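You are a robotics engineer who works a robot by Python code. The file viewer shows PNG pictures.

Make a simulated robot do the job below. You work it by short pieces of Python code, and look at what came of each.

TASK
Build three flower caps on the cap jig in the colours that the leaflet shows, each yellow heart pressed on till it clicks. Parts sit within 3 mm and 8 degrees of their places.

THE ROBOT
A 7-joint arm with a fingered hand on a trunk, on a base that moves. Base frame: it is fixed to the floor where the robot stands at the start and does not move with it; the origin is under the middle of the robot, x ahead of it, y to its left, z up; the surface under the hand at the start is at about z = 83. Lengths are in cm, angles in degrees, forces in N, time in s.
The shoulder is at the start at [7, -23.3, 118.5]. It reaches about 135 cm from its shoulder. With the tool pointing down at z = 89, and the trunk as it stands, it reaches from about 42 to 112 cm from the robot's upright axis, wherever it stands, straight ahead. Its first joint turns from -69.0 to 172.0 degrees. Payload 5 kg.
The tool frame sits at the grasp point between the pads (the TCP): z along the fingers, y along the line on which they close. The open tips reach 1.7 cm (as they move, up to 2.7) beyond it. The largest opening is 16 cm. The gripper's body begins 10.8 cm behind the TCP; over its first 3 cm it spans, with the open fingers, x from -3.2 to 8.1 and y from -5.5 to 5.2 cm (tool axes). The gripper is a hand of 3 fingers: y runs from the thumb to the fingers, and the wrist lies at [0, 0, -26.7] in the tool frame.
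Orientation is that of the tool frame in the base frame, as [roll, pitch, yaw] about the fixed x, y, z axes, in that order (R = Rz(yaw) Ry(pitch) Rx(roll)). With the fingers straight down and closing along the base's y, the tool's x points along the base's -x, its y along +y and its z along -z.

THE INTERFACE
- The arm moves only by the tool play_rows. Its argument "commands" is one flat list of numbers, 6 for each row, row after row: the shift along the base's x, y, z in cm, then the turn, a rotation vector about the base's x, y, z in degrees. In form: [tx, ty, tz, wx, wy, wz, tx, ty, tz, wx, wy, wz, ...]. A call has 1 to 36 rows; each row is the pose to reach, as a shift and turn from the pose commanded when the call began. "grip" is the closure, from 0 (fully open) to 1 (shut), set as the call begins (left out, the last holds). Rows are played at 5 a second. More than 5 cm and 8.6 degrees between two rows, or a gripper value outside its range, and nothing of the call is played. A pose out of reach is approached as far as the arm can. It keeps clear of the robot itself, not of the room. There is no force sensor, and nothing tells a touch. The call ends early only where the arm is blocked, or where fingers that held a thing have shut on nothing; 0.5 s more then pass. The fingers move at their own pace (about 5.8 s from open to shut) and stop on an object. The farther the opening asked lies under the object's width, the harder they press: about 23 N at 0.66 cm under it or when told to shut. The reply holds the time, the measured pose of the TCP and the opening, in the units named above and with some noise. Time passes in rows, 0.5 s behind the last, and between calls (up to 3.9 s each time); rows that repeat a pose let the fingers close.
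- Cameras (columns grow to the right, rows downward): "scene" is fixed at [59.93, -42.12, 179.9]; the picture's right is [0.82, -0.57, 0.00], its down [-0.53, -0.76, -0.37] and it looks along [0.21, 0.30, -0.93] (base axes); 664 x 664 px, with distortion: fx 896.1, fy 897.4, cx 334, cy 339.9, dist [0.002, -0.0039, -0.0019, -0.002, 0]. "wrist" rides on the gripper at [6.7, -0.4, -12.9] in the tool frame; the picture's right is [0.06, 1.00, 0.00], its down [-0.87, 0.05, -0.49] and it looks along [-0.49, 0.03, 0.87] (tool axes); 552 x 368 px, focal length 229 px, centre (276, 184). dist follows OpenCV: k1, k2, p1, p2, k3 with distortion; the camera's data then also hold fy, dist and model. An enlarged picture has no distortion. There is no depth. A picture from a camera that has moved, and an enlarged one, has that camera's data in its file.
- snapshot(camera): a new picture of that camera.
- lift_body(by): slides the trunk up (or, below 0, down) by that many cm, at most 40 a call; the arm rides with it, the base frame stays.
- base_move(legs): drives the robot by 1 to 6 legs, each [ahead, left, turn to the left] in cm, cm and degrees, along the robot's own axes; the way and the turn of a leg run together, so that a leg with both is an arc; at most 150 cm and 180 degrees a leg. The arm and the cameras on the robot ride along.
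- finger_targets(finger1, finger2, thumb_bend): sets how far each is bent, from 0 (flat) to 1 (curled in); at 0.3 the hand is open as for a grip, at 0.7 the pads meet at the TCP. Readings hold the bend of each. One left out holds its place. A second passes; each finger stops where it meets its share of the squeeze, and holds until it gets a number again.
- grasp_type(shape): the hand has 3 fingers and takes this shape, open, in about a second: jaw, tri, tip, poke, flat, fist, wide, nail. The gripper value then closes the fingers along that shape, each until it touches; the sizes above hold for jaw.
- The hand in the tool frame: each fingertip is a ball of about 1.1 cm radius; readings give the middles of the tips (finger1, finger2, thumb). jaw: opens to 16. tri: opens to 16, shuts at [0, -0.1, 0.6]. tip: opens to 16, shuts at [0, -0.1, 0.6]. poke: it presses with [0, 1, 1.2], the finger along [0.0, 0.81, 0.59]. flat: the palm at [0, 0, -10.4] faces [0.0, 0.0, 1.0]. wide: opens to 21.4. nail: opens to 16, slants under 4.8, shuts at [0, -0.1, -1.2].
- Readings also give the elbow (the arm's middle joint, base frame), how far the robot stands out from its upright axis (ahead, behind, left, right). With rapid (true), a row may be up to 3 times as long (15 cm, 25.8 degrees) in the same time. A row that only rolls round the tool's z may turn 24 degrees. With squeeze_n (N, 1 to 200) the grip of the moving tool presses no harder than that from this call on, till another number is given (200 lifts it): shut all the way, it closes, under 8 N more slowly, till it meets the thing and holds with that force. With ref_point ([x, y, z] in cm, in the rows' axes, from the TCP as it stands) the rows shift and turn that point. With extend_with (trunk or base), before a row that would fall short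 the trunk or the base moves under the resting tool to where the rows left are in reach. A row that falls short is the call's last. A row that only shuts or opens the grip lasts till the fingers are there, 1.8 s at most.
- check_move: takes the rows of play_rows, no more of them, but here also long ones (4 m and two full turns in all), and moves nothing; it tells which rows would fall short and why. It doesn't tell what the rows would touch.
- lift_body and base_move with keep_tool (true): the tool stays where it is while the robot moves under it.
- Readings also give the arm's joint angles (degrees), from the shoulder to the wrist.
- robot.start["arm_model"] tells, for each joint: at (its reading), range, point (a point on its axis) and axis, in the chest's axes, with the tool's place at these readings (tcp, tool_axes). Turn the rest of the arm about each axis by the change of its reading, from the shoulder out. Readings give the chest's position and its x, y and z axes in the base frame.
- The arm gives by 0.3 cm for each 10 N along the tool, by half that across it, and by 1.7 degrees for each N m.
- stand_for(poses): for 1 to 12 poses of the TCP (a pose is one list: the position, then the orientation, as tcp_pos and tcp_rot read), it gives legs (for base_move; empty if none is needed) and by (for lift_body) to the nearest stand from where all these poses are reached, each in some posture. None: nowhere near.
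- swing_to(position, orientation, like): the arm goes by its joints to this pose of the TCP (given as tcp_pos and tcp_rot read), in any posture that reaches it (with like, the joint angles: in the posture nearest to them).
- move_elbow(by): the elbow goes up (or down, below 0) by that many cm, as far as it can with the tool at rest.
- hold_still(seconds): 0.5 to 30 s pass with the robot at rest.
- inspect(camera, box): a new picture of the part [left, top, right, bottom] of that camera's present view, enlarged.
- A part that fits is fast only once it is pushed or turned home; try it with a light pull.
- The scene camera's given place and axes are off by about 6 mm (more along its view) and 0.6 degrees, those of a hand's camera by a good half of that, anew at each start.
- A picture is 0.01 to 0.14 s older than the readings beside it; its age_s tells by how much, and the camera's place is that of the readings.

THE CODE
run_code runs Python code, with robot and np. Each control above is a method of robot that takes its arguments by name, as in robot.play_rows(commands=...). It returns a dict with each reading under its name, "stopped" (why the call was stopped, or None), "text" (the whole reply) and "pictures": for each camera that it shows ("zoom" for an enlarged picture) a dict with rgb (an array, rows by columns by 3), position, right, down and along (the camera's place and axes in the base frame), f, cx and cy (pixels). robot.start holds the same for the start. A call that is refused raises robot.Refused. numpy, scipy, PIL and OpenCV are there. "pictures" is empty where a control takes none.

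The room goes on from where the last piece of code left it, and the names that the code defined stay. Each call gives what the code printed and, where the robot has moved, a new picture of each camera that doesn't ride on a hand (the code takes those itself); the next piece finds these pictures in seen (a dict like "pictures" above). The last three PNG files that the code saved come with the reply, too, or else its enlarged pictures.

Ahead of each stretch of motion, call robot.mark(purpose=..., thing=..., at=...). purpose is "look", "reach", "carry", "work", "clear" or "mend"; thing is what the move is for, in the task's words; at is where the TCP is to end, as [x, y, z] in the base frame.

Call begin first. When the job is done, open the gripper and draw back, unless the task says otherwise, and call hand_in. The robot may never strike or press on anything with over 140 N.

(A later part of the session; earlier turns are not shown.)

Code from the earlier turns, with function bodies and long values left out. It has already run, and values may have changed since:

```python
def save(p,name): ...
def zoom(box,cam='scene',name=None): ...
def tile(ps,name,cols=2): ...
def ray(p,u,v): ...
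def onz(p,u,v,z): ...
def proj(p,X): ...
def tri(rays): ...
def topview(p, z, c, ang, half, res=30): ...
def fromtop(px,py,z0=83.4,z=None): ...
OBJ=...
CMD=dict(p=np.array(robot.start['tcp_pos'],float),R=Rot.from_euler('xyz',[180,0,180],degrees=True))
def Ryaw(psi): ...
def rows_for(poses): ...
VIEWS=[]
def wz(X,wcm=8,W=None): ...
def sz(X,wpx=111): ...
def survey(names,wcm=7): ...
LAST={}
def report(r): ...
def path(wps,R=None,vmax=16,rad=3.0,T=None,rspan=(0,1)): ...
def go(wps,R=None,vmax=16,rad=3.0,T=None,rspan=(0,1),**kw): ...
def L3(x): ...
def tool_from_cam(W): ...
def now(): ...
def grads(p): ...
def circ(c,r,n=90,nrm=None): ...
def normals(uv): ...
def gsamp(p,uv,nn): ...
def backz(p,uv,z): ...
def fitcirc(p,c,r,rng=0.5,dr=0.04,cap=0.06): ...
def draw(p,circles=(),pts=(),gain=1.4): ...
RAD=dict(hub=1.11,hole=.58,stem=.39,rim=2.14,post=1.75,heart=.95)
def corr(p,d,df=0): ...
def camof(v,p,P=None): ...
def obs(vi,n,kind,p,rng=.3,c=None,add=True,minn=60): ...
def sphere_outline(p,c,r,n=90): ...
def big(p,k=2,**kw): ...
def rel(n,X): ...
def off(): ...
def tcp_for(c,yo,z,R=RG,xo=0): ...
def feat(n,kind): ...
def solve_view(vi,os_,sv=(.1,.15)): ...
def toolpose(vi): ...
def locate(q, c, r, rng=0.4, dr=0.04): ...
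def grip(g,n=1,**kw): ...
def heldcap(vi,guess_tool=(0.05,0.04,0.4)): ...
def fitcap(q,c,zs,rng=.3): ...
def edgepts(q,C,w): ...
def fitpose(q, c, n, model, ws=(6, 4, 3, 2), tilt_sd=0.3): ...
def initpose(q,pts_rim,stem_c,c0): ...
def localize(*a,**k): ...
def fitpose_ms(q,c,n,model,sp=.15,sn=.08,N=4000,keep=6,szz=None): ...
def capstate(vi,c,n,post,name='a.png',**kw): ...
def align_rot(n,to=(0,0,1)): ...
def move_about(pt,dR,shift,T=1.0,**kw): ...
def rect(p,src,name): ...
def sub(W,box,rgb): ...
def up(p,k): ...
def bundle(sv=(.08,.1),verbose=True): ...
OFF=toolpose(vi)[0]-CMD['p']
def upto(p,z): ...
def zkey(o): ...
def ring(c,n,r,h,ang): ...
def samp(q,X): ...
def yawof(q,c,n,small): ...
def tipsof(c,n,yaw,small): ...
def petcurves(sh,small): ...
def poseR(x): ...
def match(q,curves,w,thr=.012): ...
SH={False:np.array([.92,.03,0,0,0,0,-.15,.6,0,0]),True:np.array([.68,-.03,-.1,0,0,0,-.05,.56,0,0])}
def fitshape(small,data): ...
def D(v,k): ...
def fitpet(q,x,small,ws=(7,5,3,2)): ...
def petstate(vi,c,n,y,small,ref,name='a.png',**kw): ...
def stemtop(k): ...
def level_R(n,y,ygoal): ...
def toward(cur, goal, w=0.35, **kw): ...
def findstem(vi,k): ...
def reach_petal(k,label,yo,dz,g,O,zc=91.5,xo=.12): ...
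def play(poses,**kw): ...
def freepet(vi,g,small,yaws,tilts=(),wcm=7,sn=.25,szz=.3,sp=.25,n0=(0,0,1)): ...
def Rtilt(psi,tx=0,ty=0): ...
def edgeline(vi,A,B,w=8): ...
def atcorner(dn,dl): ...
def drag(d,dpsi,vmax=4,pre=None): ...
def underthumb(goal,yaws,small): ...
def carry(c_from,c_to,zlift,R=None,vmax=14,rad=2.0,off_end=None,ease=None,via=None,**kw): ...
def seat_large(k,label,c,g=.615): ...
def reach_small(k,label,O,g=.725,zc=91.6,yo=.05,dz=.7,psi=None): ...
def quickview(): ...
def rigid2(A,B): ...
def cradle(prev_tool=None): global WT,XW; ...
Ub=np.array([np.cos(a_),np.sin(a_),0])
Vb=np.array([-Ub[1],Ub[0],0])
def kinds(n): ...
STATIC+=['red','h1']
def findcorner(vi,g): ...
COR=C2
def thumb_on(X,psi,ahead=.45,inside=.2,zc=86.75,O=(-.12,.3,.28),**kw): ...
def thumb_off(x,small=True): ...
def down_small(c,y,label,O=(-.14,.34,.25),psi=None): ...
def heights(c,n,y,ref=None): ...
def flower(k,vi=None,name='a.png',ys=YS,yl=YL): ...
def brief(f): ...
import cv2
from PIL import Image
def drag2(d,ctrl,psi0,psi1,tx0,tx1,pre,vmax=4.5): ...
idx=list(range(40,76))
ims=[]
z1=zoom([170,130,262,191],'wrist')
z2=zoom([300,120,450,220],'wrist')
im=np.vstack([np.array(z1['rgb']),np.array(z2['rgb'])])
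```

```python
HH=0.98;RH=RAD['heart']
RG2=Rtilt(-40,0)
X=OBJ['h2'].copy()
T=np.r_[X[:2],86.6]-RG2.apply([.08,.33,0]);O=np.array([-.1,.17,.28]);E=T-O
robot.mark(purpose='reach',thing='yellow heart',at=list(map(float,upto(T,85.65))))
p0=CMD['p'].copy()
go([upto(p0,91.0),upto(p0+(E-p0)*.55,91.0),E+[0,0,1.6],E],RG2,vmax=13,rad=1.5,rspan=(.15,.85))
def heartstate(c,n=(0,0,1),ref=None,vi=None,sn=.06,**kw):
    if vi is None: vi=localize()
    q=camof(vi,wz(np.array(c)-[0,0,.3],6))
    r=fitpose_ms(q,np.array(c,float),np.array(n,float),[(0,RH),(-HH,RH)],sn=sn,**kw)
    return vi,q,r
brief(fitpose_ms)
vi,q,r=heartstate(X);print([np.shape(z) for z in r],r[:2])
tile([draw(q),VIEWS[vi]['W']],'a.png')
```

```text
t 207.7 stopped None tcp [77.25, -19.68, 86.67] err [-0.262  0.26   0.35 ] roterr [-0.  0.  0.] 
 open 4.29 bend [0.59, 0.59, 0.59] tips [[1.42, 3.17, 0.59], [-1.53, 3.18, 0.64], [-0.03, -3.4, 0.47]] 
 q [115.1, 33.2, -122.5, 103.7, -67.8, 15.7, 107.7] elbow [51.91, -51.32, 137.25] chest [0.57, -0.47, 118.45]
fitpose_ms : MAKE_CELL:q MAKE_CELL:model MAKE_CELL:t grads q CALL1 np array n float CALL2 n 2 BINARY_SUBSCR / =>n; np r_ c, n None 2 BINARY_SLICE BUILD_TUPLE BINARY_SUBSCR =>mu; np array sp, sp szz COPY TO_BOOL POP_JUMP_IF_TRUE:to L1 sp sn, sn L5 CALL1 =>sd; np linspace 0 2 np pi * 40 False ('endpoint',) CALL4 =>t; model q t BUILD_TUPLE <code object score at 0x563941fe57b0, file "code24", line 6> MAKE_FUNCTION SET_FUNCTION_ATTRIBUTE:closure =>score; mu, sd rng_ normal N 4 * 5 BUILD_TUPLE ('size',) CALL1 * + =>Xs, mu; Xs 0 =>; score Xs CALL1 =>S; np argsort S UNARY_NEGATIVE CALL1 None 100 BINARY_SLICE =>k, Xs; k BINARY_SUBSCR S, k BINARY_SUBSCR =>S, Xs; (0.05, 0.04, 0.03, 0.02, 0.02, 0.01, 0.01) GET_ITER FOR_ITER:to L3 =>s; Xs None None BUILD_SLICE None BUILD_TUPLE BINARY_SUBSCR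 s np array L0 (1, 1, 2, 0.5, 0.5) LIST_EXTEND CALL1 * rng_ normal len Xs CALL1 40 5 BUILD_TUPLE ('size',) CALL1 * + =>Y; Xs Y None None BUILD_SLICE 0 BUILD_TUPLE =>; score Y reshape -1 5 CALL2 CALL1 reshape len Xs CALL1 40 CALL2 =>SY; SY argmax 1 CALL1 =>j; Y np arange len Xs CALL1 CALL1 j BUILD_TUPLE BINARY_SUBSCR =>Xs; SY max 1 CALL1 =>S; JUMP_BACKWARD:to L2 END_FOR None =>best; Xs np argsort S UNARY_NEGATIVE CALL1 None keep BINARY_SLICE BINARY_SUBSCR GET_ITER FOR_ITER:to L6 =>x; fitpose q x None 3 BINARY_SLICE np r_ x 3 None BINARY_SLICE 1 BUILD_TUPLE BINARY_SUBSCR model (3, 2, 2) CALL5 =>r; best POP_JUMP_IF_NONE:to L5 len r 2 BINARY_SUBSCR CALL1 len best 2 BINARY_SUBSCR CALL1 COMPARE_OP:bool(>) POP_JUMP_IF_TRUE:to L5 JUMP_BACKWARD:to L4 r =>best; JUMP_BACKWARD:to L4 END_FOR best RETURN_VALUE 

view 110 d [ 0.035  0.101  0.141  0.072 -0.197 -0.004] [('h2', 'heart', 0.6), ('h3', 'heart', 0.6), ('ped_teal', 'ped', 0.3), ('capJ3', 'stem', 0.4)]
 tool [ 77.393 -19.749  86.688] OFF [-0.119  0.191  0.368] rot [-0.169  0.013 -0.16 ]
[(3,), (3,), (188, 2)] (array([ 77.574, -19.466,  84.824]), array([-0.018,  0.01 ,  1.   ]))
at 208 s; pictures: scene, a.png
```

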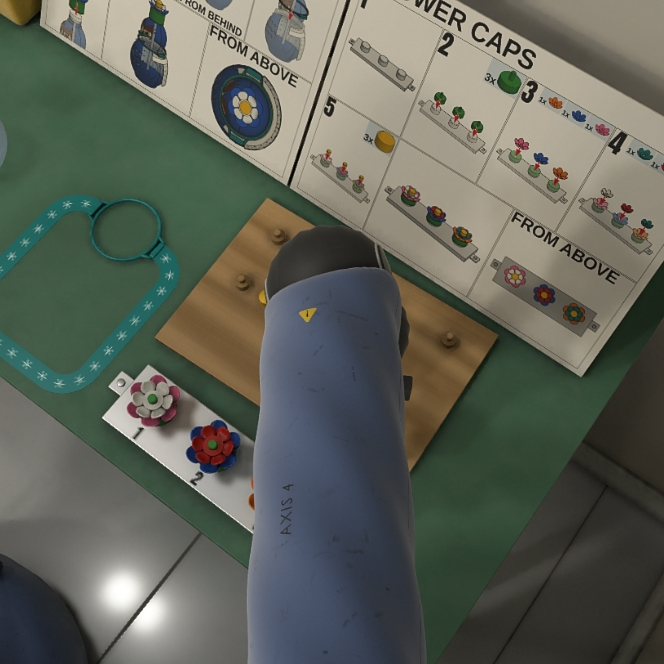

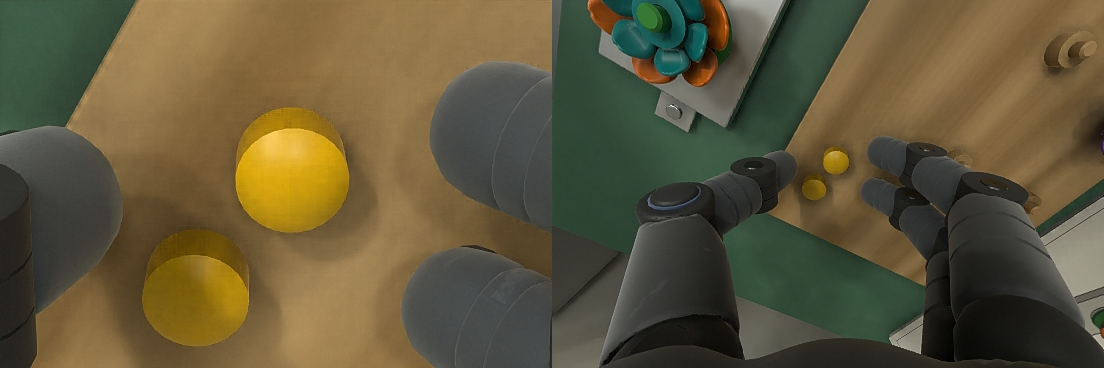

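```python
def hstate(c,n=(0,0,1),ref=None,sn=.06,name='a.png',vi=None,**kw):
    vi,q,r=heartstate(c,n,sn=sn,vi=vi,**kw);c2,n2,E=r;n2=n2/np.linalg.norm(n2)
    tp,tR=toolpose(vi);ct=tR.inv().apply(c2-tp);nt=tR.inv().apply(n2)
    ft=np.array(LAST['fingertips']);ft[:,0]=[1.5,-1.5,0]
    if LAST.get('shape','jaw')=='jaw': ft[:,2]=[.6,.6,.47]
    TW=tp+tR.apply(ft);h=(TW-c2)@n2
    print('heart top',c2,'-ref',c2-(np.array(c) if ref is None else ref),'axis',n2,len(E),'in tool',ct,nt)
    print(' h',h,'radial',np.sqrt(((TW-c2)**2).sum(1)-h*h))
    tile([draw(q,pts=E),VIEWS[vi]['W']],name)
    return c2,n2,ct
for hh in (.9,.95,1.0,1.05):
    rr=fitpose_ms(q,r[0],np.array([0,0,1.]),[(0,RH),(-hh,RH)],sn=.02,sp=.05);print(hh,rr[0],rr[1],len(rr[2]))
c=r[0].copy()
OS=np.array([-.11,.18,.29])
tp=CMD['p']+OFF
T=np.r_[c[:2],85.62]-RG2.apply([.08,.33,0])
g=toward(tp,T);print(g-CMD['p'])
STATIC.remove('h2')
go([g+[0,0,.3],g],T=1.4,grip=.865)
c,n,ct=hstate(c)
```

```text
0.9 [ 77.536 -19.443  84.92 ] [ 0.003 -0.002  1.   ] 193
0.95 [ 77.559 -19.457  84.862] [-0.01   0.007  1.   ] 189
1.0 [ 77.582 -19.471  84.803] [-0.021  0.014  1.   ] 185
1.05 [ 77.601 -19.483  84.753] [-0.035  0.021  0.999] 178
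[ 0.024 -0.015 -1.017]
t 210.5 stopped None tcp [77.41, -19.61, 85.68] err [-0.126  0.345  0.377] roterr [-0.  0.  0.] 
 open 2.19 bend [0.65, 0.65, 0.64] tips [[1.51, 2.11, 0.58], [-1.45, 2.13, 0.62], [0.0, -2.27, 0.61]] 
 q [114.3, 33.2, -122.5, 103.5, -67.4, 15.0, 107.7] elbow [52.18, -51.44, 136.92] chest [0.54, -0.45, 118.46]
view 111 d [-0.018  0.029 -0.006 -0.049 -0.061  0.046] [('h3', 'heart', 0.6), ('ped_pink', 'ped', 0.4), ('ped_teal', 'ped', 0.5), ('capJ3', 'stem', 0.5)]
 tool [ 77.422 -19.716  85.705] OFF [-0.114  0.238  0.403] rot [-0.053 -0.122 -0.176]
heart top [ 77.559 -19.454  84.867] -ref [-0.015  0.013  0.043] axis [-0.01   0.012  1.   ] 193 in tool [0.067 0.288 0.838] [ 0.014  0.003 -1.   ]
 h [0.264 0.223 0.359] radial [2.315 2.419 2.56 ]
at 211 s; pictures: scene, a.png
```

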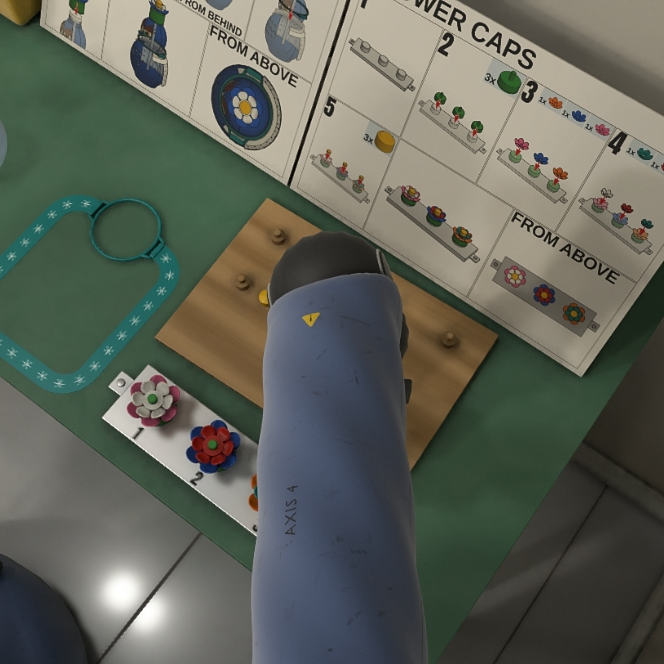

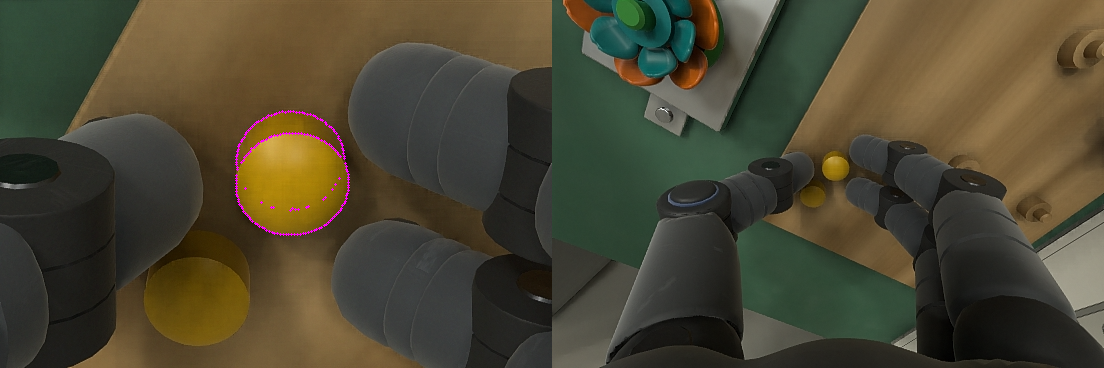

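```python
RH=0.93;HH=0.91
g=CMD['p']+np.array([0,-.02,-.09])
play([(g,CMD['R'])]*3,grip=.965,squeeze_n=5)
c,n,ct=hstate(c)
```

```text
t 211.7 stopped None tcp [77.46, -19.68, 85.55] err [-0.076  0.295  0.337] roterr [-0.077  0.064  0.   ] 
 open 0.89 bend [0.69, 0.69, 0.67] tips [[1.44, 1.3, 0.6], [-1.52, 1.12, 0.63], [0.0, -1.53, 0.36]] 
 q [114.2, 33.1, -122.6, 103.3, -67.5, 15.1, 107.5] elbow [52.31, -51.23, 136.61] chest [0.54, -0.46, 118.45]
view 112 d [-0.084  0.053  0.001 -0.105 -0.059  0.151] [('h3', 'heart', 0.5), ('ped_pink', 'ped', 0.4), ('ped_white', 'ped', 1.0), ('capJ3', 'stem', 0.7)]
 tool [ 77.529 -19.846  85.609] OFF [-0.007  0.128  0.396] rot [-0.127 -0.041 -0.237]
heart top [ 77.659 -19.602  84.801] -ref [ 0.101 -0.148 -0.066] axis [-0.04  -0.053  0.998] 99 in tool [0.06  0.272 0.808] [-0.006 -0.068 -0.998]
 h [0.129 0.159 0.46 ] radial [1.777 1.781 1.776]
at 212 s; pictures: scene, a.png
```

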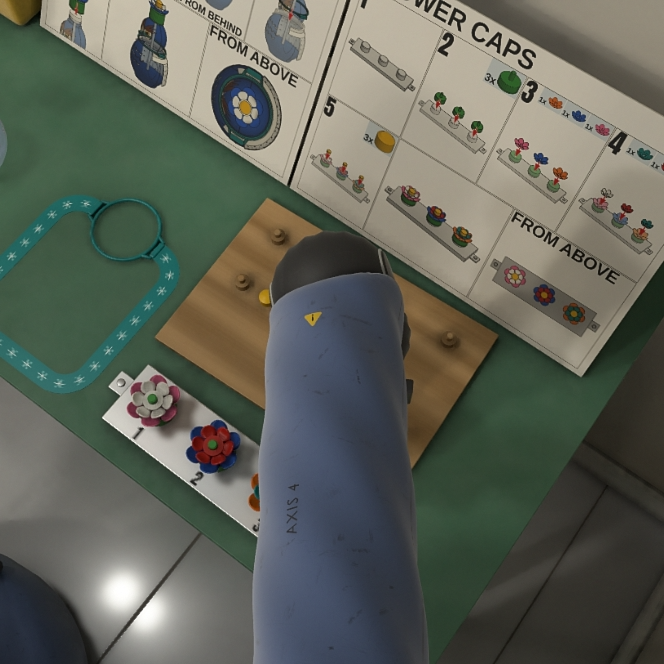

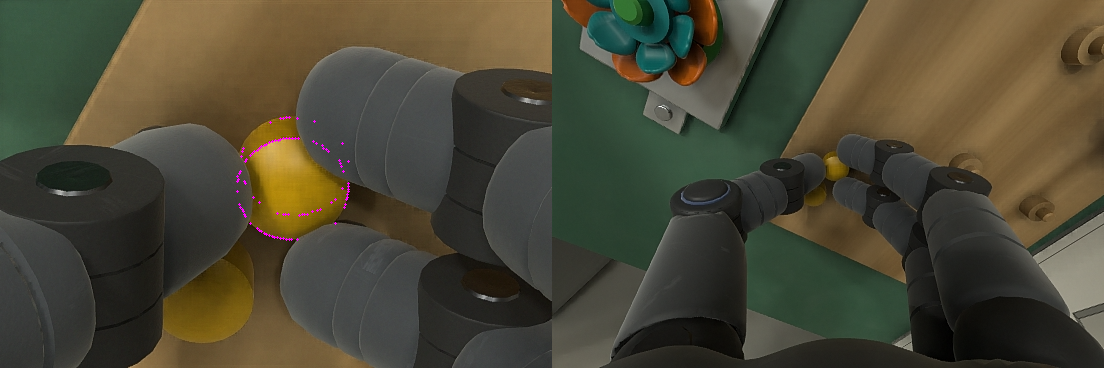

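```python
def handzoom(): return zoom([238,135,330,196],'wrist')
Z0=handzoom()
robot.mark(purpose='carry',thing='yellow heart',at=list(map(float,stemtop(3)+[0,0,1.3])))
go([CMD['p']+np.array([0,0,.7])],vmax=1.5)
c1,n1,ct1=hstate(c+[0,0,.6])
Z1=handzoom()
def show(zs,name,g=1.6,k=1.5):
    Image.fromarray(cv2.resize(np.clip(np.hstack([np.array(z['rgb'])[:,100:460] for z in zs])*g,0,255).astype(np.uint8),None,fx=k,fy=k,interpolation=cv2.INTER_CUBIC)).save(name)
show([Z0,Z1],'b.png')
```

```text
t 212.7 stopped None tcp [77.46, -19.65, 86.12] err [-0.076  0.325  0.207] roterr [-0.064 -0.077  0.   ] 
 open 0.75 bend [0.69, 0.69, 0.68] tips [[1.44, 1.3, 0.6], [-1.52, 1.12, 0.63], [0.0, -1.53, 0.36]] 
 q [114.6, 33.3, -122.3, 103.5, -67.8, 15.3, 107.5] elbow [51.97, -51.59, 136.69] chest [0.57, -0.46, 118.45]
view 113 d [-0.163  0.077  0.014  0.027 -0.119 -0.073] [('ped_pink', 'ped', 0.4), ('ped_teal', 'ped', 0.3), ('ped_white', 'ped', 0.5)]
 tool [ 77.541 -19.852  86.213] OFF [0.005 0.123 0.301] rot [-0.047 -0.148 -0.06 ]
heart top [ 77.668 -19.548  85.404] -ref [0.009 0.054 0.003] axis [-0.051 -0.183  0.982] 96 in tool [0.1   0.313 0.809] [-0.081 -0.171 -0.982]
 h [-0.077  0.197  0.657] radial [1.724 1.793 1.758]
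at 213 s; pictures: scene, a.png, b.png
```

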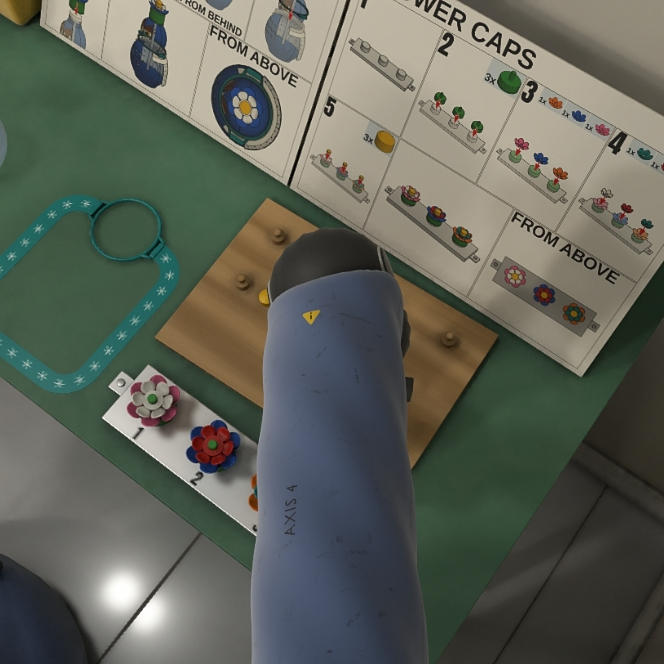

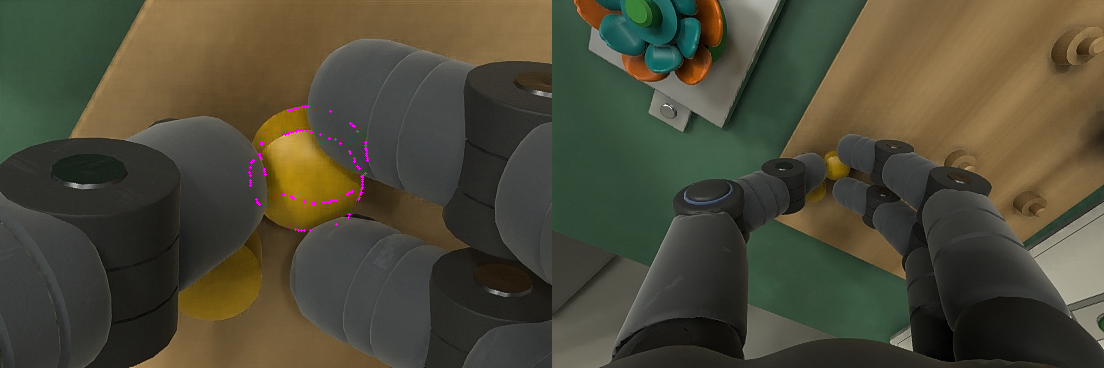

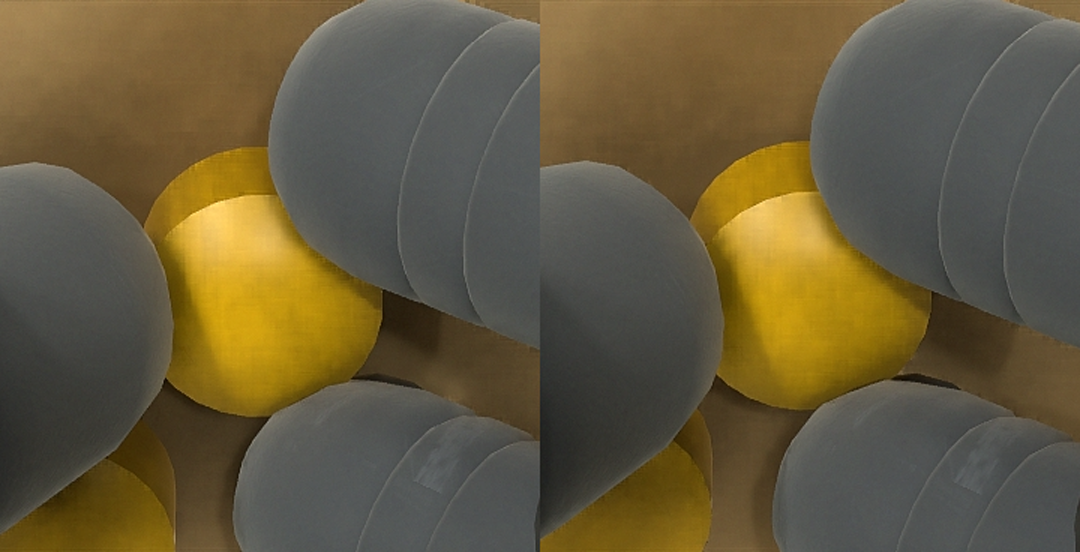

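```python
from scipy.ndimage import map_coordinates, gaussian_filter, distance_transform_edt
from scipy.optimize import least_squares
def hfit(q,c,n,R=None,H=None,its=(5,3,2,2),prior=None,fixn=False):
    R=RH if R is None else R;H=HH if H is None else H
    im=np.array(q['rgb']).astype(float);s=gaussian_filter(im,(1.5,1.5,0))
    grey=(s[...,2]>.78*s[...,0])&(s[...,2]>.8*s[...,1])&(s[...,0]>.6*s[...,1])&(s.max(2)<125)
    D=distance_transform_edt(~grey);sm=gaussian_filter(im,(.7,.7,0))
    t=np.linspace(0,2*np.pi,240,endpoint=False)
    def model(x):
        nn=np.r_[x[3:5],1.];nn/=np.linalg.norm(nn);a=np.cross([0,1,0],nn);a/=np.linalg.norm(a);b=np.cross(nn,a)
        rad=np.outer(np.cos(t),a)+np.outer(np.sin(t),b);top=x[:3]+R*rad;bot=top-H*nn
        vis=((np.array(q['position'])-bot)*rad).sum(1)>.8
        return np.vstack([top,bot]),np.r_[np.ones(len(t),bool),vis]
    x=np.r_[c,np.array(n[:2])/n[2]];x0=x.copy()
    for w in its:
        P,vis=model(x);uv=proj(q,P);N=[]
        for k in (0,1):
            U_=uv[k*240:(k+1)*240];d=np.roll(U_,-1,0)-np.roll(U_,1,0);d/=np.linalg.norm(d,axis=1)[:,None];N.append(np.c_[d[:,1],-d[:,0]])
        N=np.vstack(N);ss=np.arange(-w-1,w+1.01,.25)
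        S=uv[:,None]+ss[None,:,None]*N[:,None]
        V=np.stack([map_coordinates(sm[...,ch],[S[...,1],S[...,0]],order=1) for ch in range(3)],-1)
        G=np.linalg.norm(V[:,4:]-V[:,:-4],axis=2);sg=ss[2:-2];j=G.argmax(1);gm=G.max(1)
        Wt=np.clip(G-.6*gm[:,None],0,None)*(abs(sg[None]-sg[j][:,None])<1.6);off=(Wt*sg).sum(1)/(Wt.sum(1)+1e-9)
        E=uv+off[:,None]*N
        ok=vis&(gm>5)&(j>0)&(j<len(sg)-1)&(map_coordinates(D,[E[:,1],E[:,0]],order=1)>5)
        def f(z):
            r=((proj(q,model(z)[0])-E)*N).sum(1)[ok]
            if fixn: r=np.r_[r,(z[3:]-x0[3:])*2000]
            return r
        so=least_squares(f,x,loss='soft_l1',f_scale=.3,x_scale=[1,1,1,.5,.5]);x=so.x
    res=so.fun[:ok.sum()];cov=np.linalg.pinv(so.jac.T@so.jac)*max(np.median(abs(res))*1.5,.1)**2*4
    nn=np.r_[x[3:5],1.];return x[:3],nn/np.linalg.norm(nn),E[ok],np.sqrt(np.mean(res**2)),np.sqrt(np.diag(cov))
Z2=handzoom()
for Z,vi_,cc in ((Z0,112,c),(Z1,113,c1),(Z2,113,c1)):
    qq=camof(vi_,Z);tp,tR=toolpose(vi_)
    c2,n2,E,rms,sd=hfit(qq,cc,[0,-.05,1]);print(c2,n2,len(E),round(rms,2),sd,'tool',tR.inv().apply(c2-tp),tR.inv().apply(n2))
save(big(qq,2,pts=E),'a.png') if False else Image.fromarray(cv2.resize(draw(qq,pts=E) if isinstance(draw(qq,pts=E),np.ndarray) else np.array(draw(qq,pts=E)['rgb']),None,fx=2,fy=2)).save('a.png')
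for H_ in (.88,.91,.94):
    c2,n2,E,rms,sd=hfit(q,r[0],[0,0,1],H=H_);print('free',H_,c2,n2,len(E),round(rms,2),sd)
show([Z1,Z2],'b.png')
```

```text
[ 77.617 -19.587  84.863] [ 0.013 -0.01   1.   ] 156 0.33 [0.005 0.003 0.012 0.002 0.006] tool [0.101 0.256 0.745] [-0.018 -0.001 -1.   ]
[ 77.672 -19.525  85.386] [0.054 0.006 0.999] 150 0.37 [0.006 0.004 0.015 0.003 0.008] tool [0.112 0.333 0.827] [-0.04   0.041 -0.998]
[ 77.671 -19.525  85.389] [0.054 0.005 0.999] 149 0.36 [0.006 0.004 0.015 0.003 0.008] tool [0.113 0.332 0.824] [-0.04   0.04  -0.998]
free 0.88 [ 77.54  -19.45   84.887] [ 0.022 -0.007  1.   ] 340 0.31 [0.005 0.003 0.014 0.003 0.003]
free 0.91 [ 77.554 -19.459  84.849] [ 0.014 -0.002  1.   ] 340 0.25 [0.003 0.002 0.008 0.002 0.002]
free 0.94 [ 77.568 -19.467  84.814] [0.007 0.002 1.   ] 340 0.23 [0.002 0.001 0.006 0.001 0.001]
at 213 s; pictures: a.png, b.png
```

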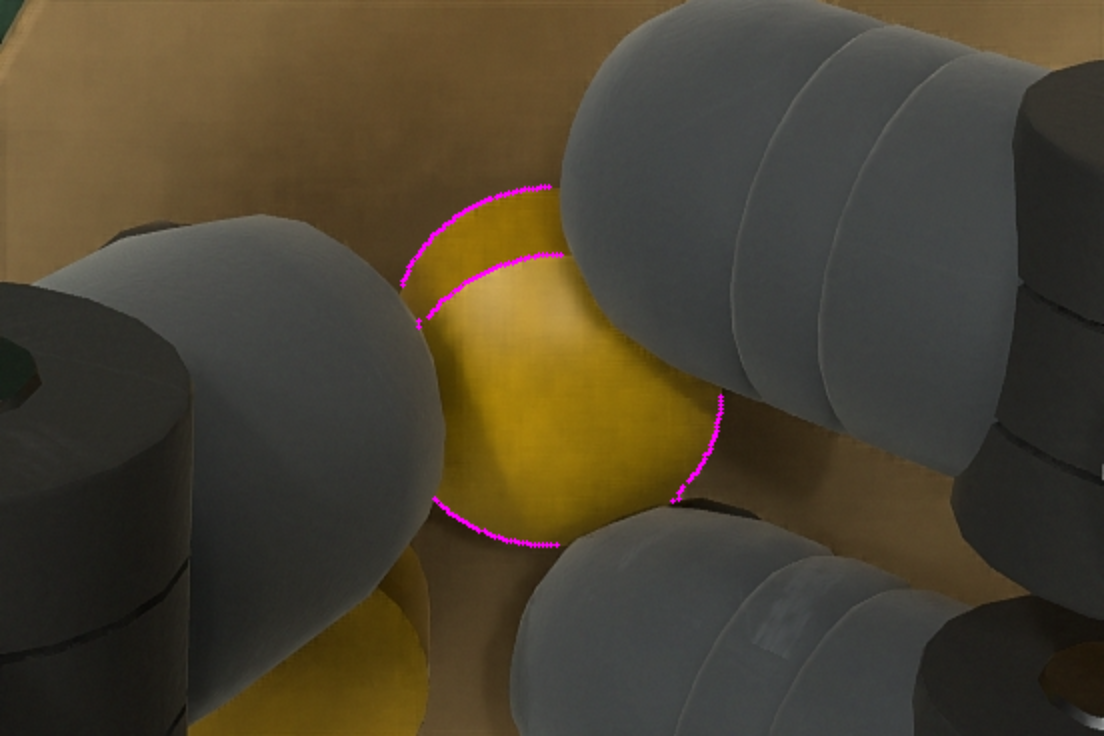

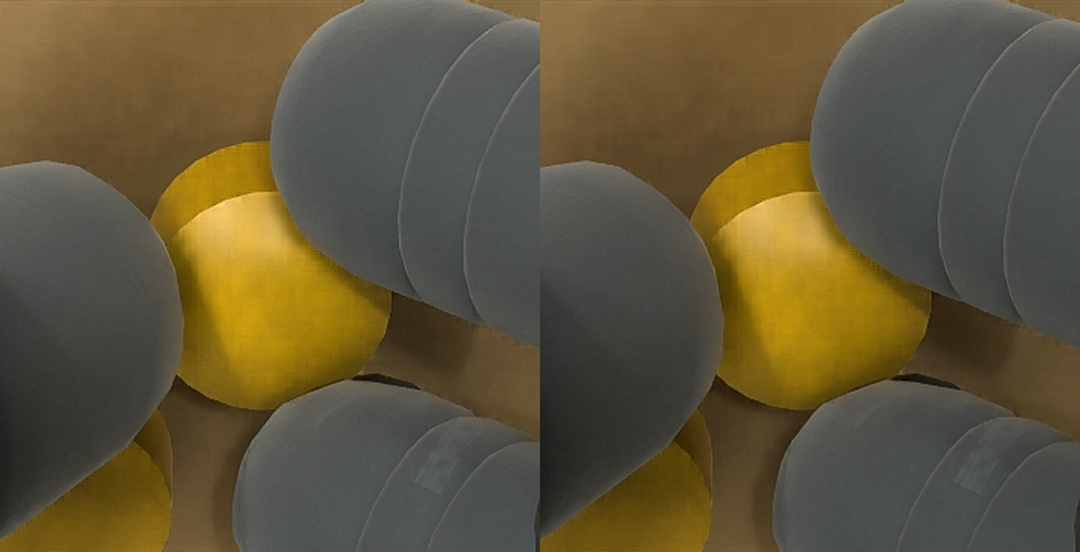

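```python
HH=.96
tp,tR=toolpose(113)
for i in range(31):
    rr=robot.inspect(camera='wrist',box=[238,135,330,196])
    if i%6==0:
        Z=handzoom();c2,n2,E,rms,sd=hfit(camof(113,Z),c1,[0.04,0,1]);print(rr.get('clock'),len(E),round(rms,2),tR.inv().apply(c2-tp),tR.inv().apply(n2))
```

```text
None 149 0.29 [0.071 0.341 0.912] [-0.022  0.039 -0.999]
None 150 0.3 [0.071 0.341 0.913] [-0.022  0.039 -0.999]
None 148 0.26 [0.071 0.341 0.913] [-0.022  0.039 -0.999]
None 149 0.28 [0.071 0.342 0.914] [-0.022  0.04  -0.999]
None 149 0.27 [0.071 0.341 0.912] [-0.023  0.039 -0.999]
None 149 0.29 [0.071 0.341 0.912] [-0.022  0.039 -0.999]
at 213 s; pictures: 1736_zoom.png, 1737_zoom.png, 1738_zoom.png
```

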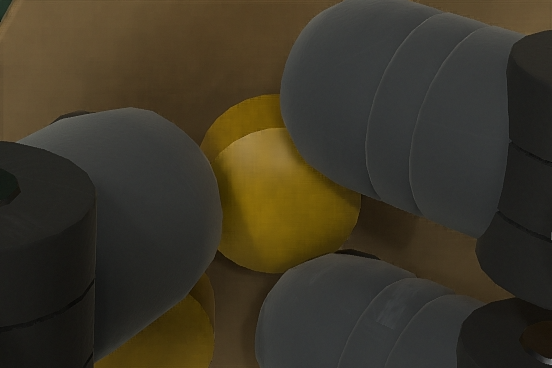

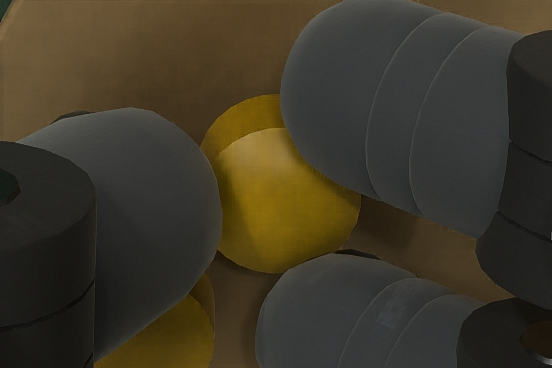

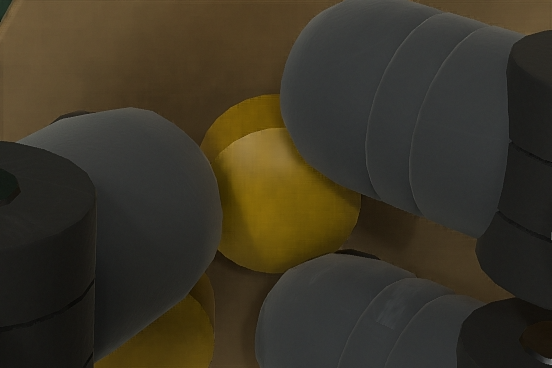

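```python
rr=robot.hold_still(seconds=2);print(rr['clock'],rr['opening'],rr['fingertips'])
Z3=handzoom();c2,n2,E,rms,sd=hfit(camof(113,Z3),c1,[0.04,0,1]);print(len(E),round(rms,2),tR.inv().apply(c2-tp),tR.inv().apply(n2))
show([Z2,Z3],'b.png')
```

```text
214.7 0.6 [[1.44, 1.3, 0.6], [-1.4, 1.27, 0.58], [0.01, -1.42, 0.39]]
160 0.22 [0.017 0.338 1.422] [-0.003  0.003 -1.   ]
at 215 s; pictures: scene, b.png
```

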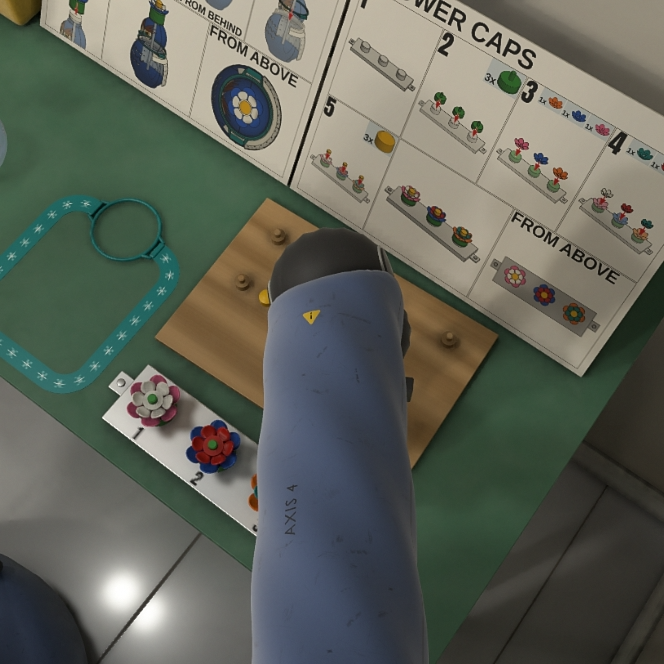

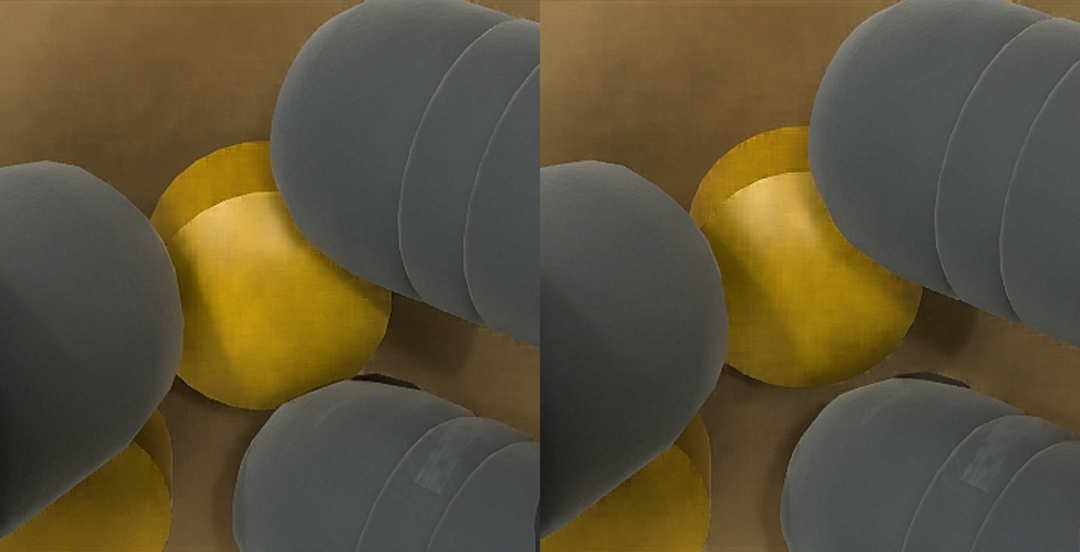

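```python
LAST=rr
vi=localize();tp,tR=toolpose(vi)
Z=camof(vi,handzoom());c,n,E,rms,sd=hfit(Z,tp+tR.apply([.017,.338,1.42]),[0,0,1]);print(c,n,rms,'near',(c-COR)@Ub,'cam near',(np.array(Z['position'])-COR)@Ub)
q=camof(vi,wz(c-3.3*Ub+3*Vb-[0,0,1],8))
zb=c[2]-HH
pts=np.array([COR+[0,0,zb]-t*Vb for t in np.arange(18,30,.5)])
im=np.clip(np.array(q['rgb'])*1.7,0,255).astype(np.uint8);im=cv2.resize(im,None,fx=2,fy=2,interpolation=cv2.INTER_CUBIC)
for u,v in proj(q,pts): cv2.circle(im,(int(u*2),int(v*2)),2,(255,0,255),-1)
Image.fromarray(im).save('a.png')
qs=camof('s',sz(COR+[0,0,83.9]-4*Vb,111))
im=np.clip(np.array(qs['rgb'])*1.9,0,255).astype(np.uint8).copy()
for zz,col in ((83.87,(255,0,255)),(83.05,(0,255,255))):
    for u,v in proj(qs,np.array([COR+[0,0,zz]-t*Vb for t in np.arange(0,10,1.)])): cv2.circle(im,(int(round(u)),int(round(v))),1,col,-1)
Image.fromarray(cv2.resize(im,None,fx=1.6,fy=1.6)).save('b.png')
```

```text
view 114 d [-0.176  0.053  0.044  0.035 -0.046  0.004] [('h3', 'heart', 0.6), ('ped_pink', 'ped', 0.4), ('ped_teal', 'ped', 0.3), ('ped_white', 'ped', 0.6)]
 tool [ 77.555 -19.829  86.152] OFF [0.019 0.145 0.24 ] rot [ 0.05  -0.186 -0.093]
[ 77.749 -19.571  84.753] [ 0.001 -0.001  1.   ] 0.22544642845295176 near 3.6201599620714986 cam near -0.5119877312525613
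at 215 s; pictures: a.png, b.png
```

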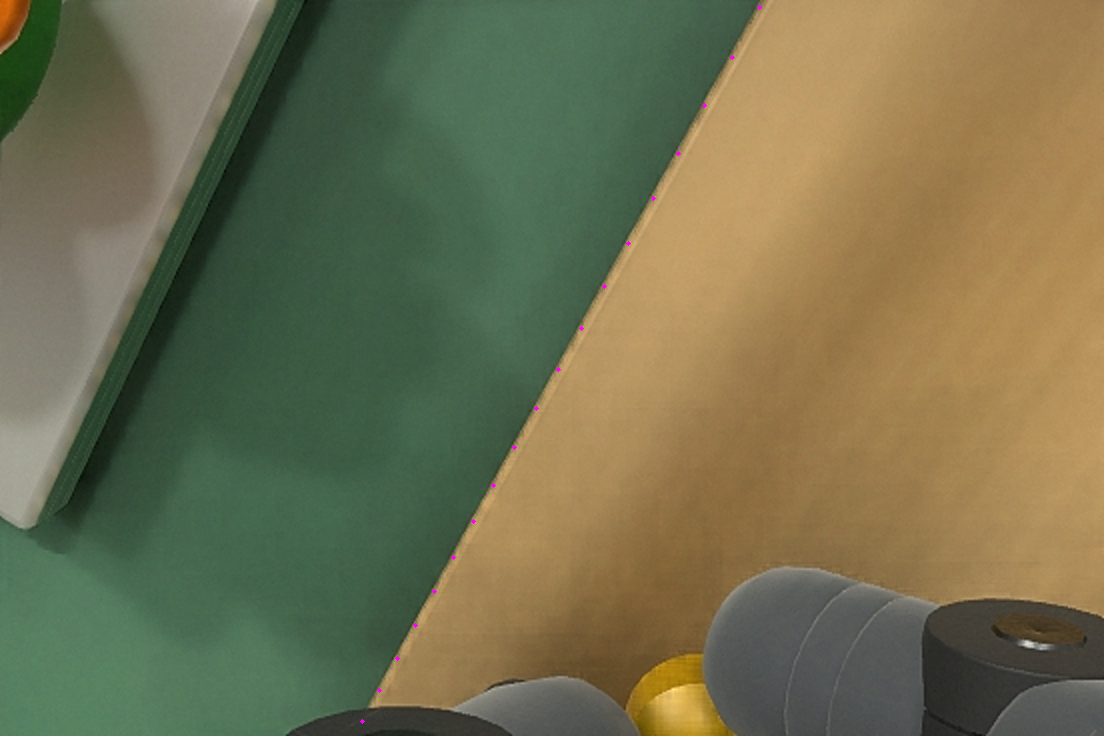

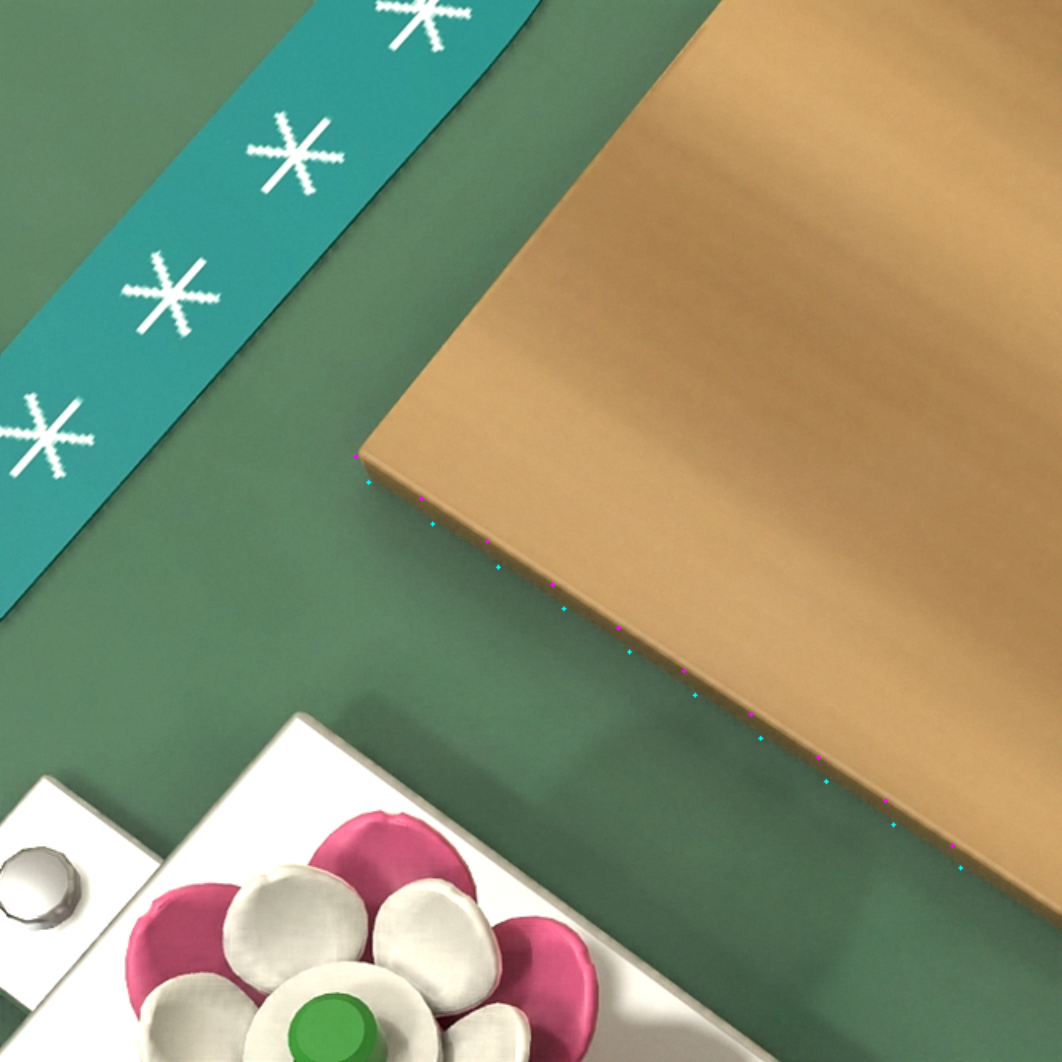

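```python
PREF=np.array([.06,.32,.54]);FL=np.array([0,1.3,.6])
def edgepose(xy,psi,tx,zf):
    R_=Rtilt(psi,tx);p=np.r_[xy[:2],0]-R_.apply(PREF);p[2]=zf-R_.apply(FL)[2]
    return p,R_
def slide_rows(xy0,near0,near1,side,psi0,psi1,zb,vmax=3,tx0=0,tx1=-13,ctrl=.75):
    d=(near1-near0)*Ub+side*Vb;ct=.5*(near1-near0)*Ub+ctrl*side*Vb
    N=max(6,int(np.ceil(1.5*np.linalg.norm(d)/vmax*5)));t=np.arange(1,N+1)/N;P=[]
    for k in 3*t*t-2*t**3:
        dd=2*k*(1-k)*ct+k*k*d;nr=near0+dd@Ub;u=np.clip((near1+1.15-nr)/1.15,0,1)
        P.append(edgepose(xy0+dd,psi0+(psi1-psi0)*k,tx0+(tx1-tx0)*u,zb+1.29-.23*u))
    return P
xy0=CMD['p']+CMD['R'].apply([.03,.335,.54]);ZB=83.52
P0=edgepose(xy0,-40,0,ZB+1.29)
P=[(CMD['p']+(P0[0]-CMD['p'])*k,CMD['R']) for k in (.2,.65,1)]+slide_rows(xy0,3.62,.62,.9,-40,-62,ZB,vmax=2.4)
for p,R_ in P:
    f2=p+OFF+R_.apply([-1.5,1.7,.6]);th=p+OFF+R_.apply([0,-1.88,.42])
    print(np.round(p,2),'f2-h3',round(np.linalg.norm((f2-OBJ['h3'])[:2]),2),'th-h3',round(np.linalg.norm((th-OBJ['h3'])[:2]),2),'thumb near',round((th-COR)@Ub,2),'z',round(th[2]-OFF[2]-ZB,2))
```

```text
[ 77.54 -19.98  85.81] f2-h3 2.97 th-h3 2.24 thumb near 1.69 z 1.87
[ 77.56 -19.98  85.59] f2-h3 2.98 th-h3 2.22 thumb near 1.7 z 1.65
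[ 77.57 -19.98  85.41] f2-h3 2.98 th-h3 2.21 thumb near 1.71 z 1.47
[ 77.47 -19.98  85.41] f2-h3 2.92 th-h3 2.32 thumb near 1.62 z 1.47
[ 77.22 -19.97  85.41] f2-h3 2.77 th-h3 2.61 thumb near 1.36 z 1.47
[ 76.84 -19.96  85.41] f2-h3 2.56 th-h3 3.04 thumb near 0.98 z 1.47
[ 76.4  -19.96  85.41] f2-h3 2.36 th-h3 3.55 thumb near 0.53 z 1.47
[ 75.92 -19.98  85.41] f2-h3 2.2 th-h3 4.1 thumb near 0.04 z 1.47
[ 75.44 -20.03  85.37] f2-h3 2.14 th-h3 4.63 thumb near -0.44 z 1.39
[ 74.97 -20.1   85.18] f2-h3 2.18 th-h3 5.1 thumb near -0.88 z 1.05
[ 74.6  -20.17  85.02] f2-h3 2.28 th-h3 5.48 thumb near -1.22 z 0.78
[ 74.35 -20.22  84.91] f2-h3 2.38 th-h3 5.72 thumb near -1.45 z 0.59
[ 74.25 -20.24  84.87] f2-h3 2.42 th-h3 5.81 thumb near -1.53 z 0.52
at 215 s; pictures: none, as the robot has not moved
```

```python
P=P[:3]+slide_rows(xy0,3.62,.62,1.1,-40,-62,ZB,vmax=2.4)
robot.mark(purpose='mend',thing='yellow heart',at=list(map(float,P[-1][0]+OFF)))
play(P,grip=.915)
def hnow(ct0,nt0=None,vi=None,name='a.png',search=True):
    if vi is None: vi=localize()
    tp,tR=toolpose(vi);Z=camof(vi,handzoom())
    c0=tp+tR.apply(ct0);n0=np.array([0,0,1.]) if nt0 is None else tR.apply(nt0)
    best=None
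    for dx in ((0,-.12,.12,-.24,.24) if search else (0,)):
        for dy in ((0,-.12,.12,-.24,.24) if search else (0,)):
            try: r=hfit(Z,c0+tR.apply([dx,dy,0]),n0,its=(7,5,3,2,2))
            except Exception as e: continue
            sc=len(r[2])/(1+r[3]*2)
            if best is None or sc>best[0]: best=(sc,r)
    c2,n2,E,rms,sd=best[1];ct=tR.inv().apply(c2-tp);nt=tR.inv().apply(n2)
    ft=np.array(LAST['fingertips']);ft[:,0]=[1.5,-1.5,0];ft[:,2]=[.6,.6,.45]
    h=(ft-ct)@nt
    print('heart top',c2,'axis',n2,len(E),round(rms,2),'| in tool',ct,nt,'near',round((c2-HH*n2-COR)@Ub,2))
    print(' h',h,'radial',np.sqrt(((ft-ct)**2).sum(1)-h*h),'bottom',c2-HH*n2)
    tile([draw(Z,pts=E),VIEWS[vi]['W']],name)
    return c2,n2,ct,nt
c,n,ct,nt=hnow([.06,.45,.5])
```

```text
t 217.8 stopped None tcp [74.09, -19.78, 85.4] err [-0.09   0.271  0.528] roterr [0.196 0.901 0.604] 
 open 1.3 bend [0.67, 0.67, 0.67] tips [[1.51, 1.74, 0.67], [-1.49, 1.72, 0.66], [0.1, -1.56, 0.39]] 
 q [113.6, 42.6, -119.5, 115.9, -61.6, 1.5, 132.8] elbow [47.52, -58.87, 134.66] chest [0.62, -0.66, 118.4]
view 115 d [-0.059  0.154  0.04  -0.05  -0.013  0.032] [('h3', 'heart', 0.5), ('ped_pink', 'ped', 0.4), ('ped_white', 'ped', 0.5), ('capJ3', 'stem', 0.3)]
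 tool [ 74.285 -19.985  85.412] OFF [0.105 0.067 0.539] rot [0.084 0.684 0.499]
heart top [ 74.814 -19.6    84.766] axis [-0.    -0.001  1.   ] 270 0.27 | in tool [0.081 0.494 0.77 ] [ 0.007  0.215 -0.977] near 0.89
 h [ 0.443  0.419 -0.129] radial [1.844 1.964 2.076] bottom [ 74.814 -19.6    83.806]
at 218 s; pictures: scene, a.png
```

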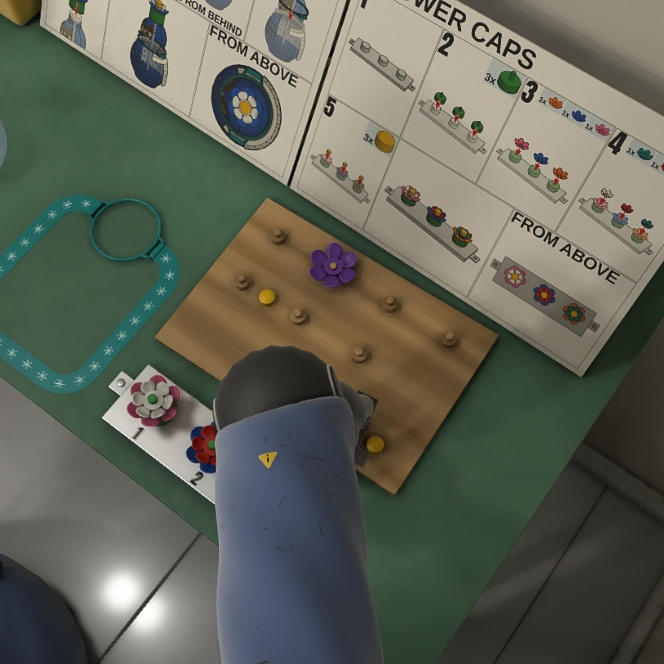

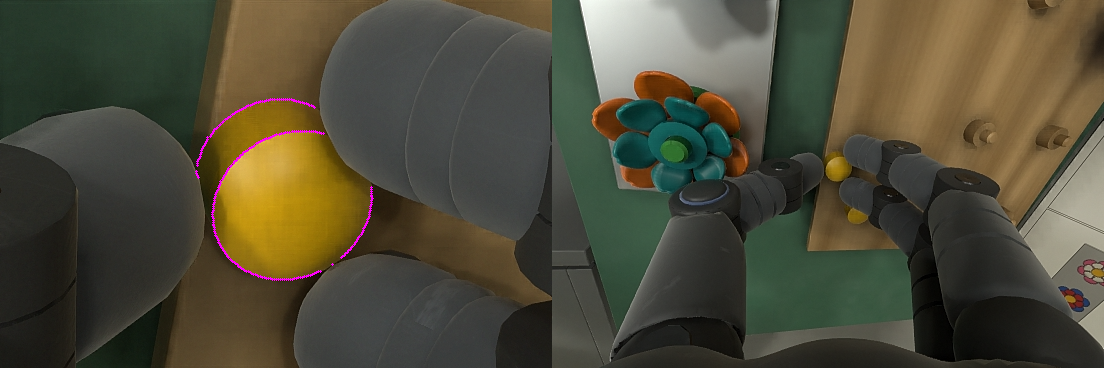

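```python
vi=115;tp,tR=toolpose(vi)
r=flower(3,vi=vi,name='a.png')
z1=zoom([10,70,280,250],'wrist')
Image.fromarray(cv2.resize(np.clip(np.array(z1['rgb'])*1.7,0,255).astype(np.uint8),None,fx=2,fy=2,interpolation=cv2.INTER_CUBIC)).save('b.png')
print('flower3 in tool',tR.inv().apply(stemtop(3)-tp))
W=camof(vi,VIEWS[vi]['W'])
def ray(p,u,v): return np.array(p['along'])+np.array(p['right'])*(u-p['cx'])/p['f']+np.array(p['down'])*(v-p['cy'])/p['f']
o=tR.inv().apply(np.array(W['position'])-tp)
for nm,(u,v),xx in (('mid',(152,191),1.45),('dist',(222,165),1.3)):
    d=tR.inv().apply(ray(W,u,v));k=o+d*(xx-o[0])/d[0];k[0]=0;print(nm,k,tp+tR.apply(k),'dist to flower3',np.linalg.norm((tp+tR.apply(k)-stemtop(3))[:2]))
```

```text
hub-ref [-0.024 -0.031  0.085] axis [ 0.052 -0.029  0.998] 3.4 217 yaw 19.8 in tool [ 2.888 -6.938 -3.812] [-0.043  0.246 -0.968]
large [-0.026 -0.099  0.714] [-0.107 -0.087 43.233] 140
stem 3 [-0.  0.  0.] 0.3777900963368192 116
flower3 in tool [ 2.91  -6.741 -4.538]
mid [ 0.    -5.602 -4.979] [ 68.547 -23.128  89.067] dist to flower3 3.08680411155615
dist [ 0.    -3.329 -1.702] [ 71.109 -21.716  86.357] dist to flower3 4.892019359239893
at 218 s; pictures: a.png, b.png
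```

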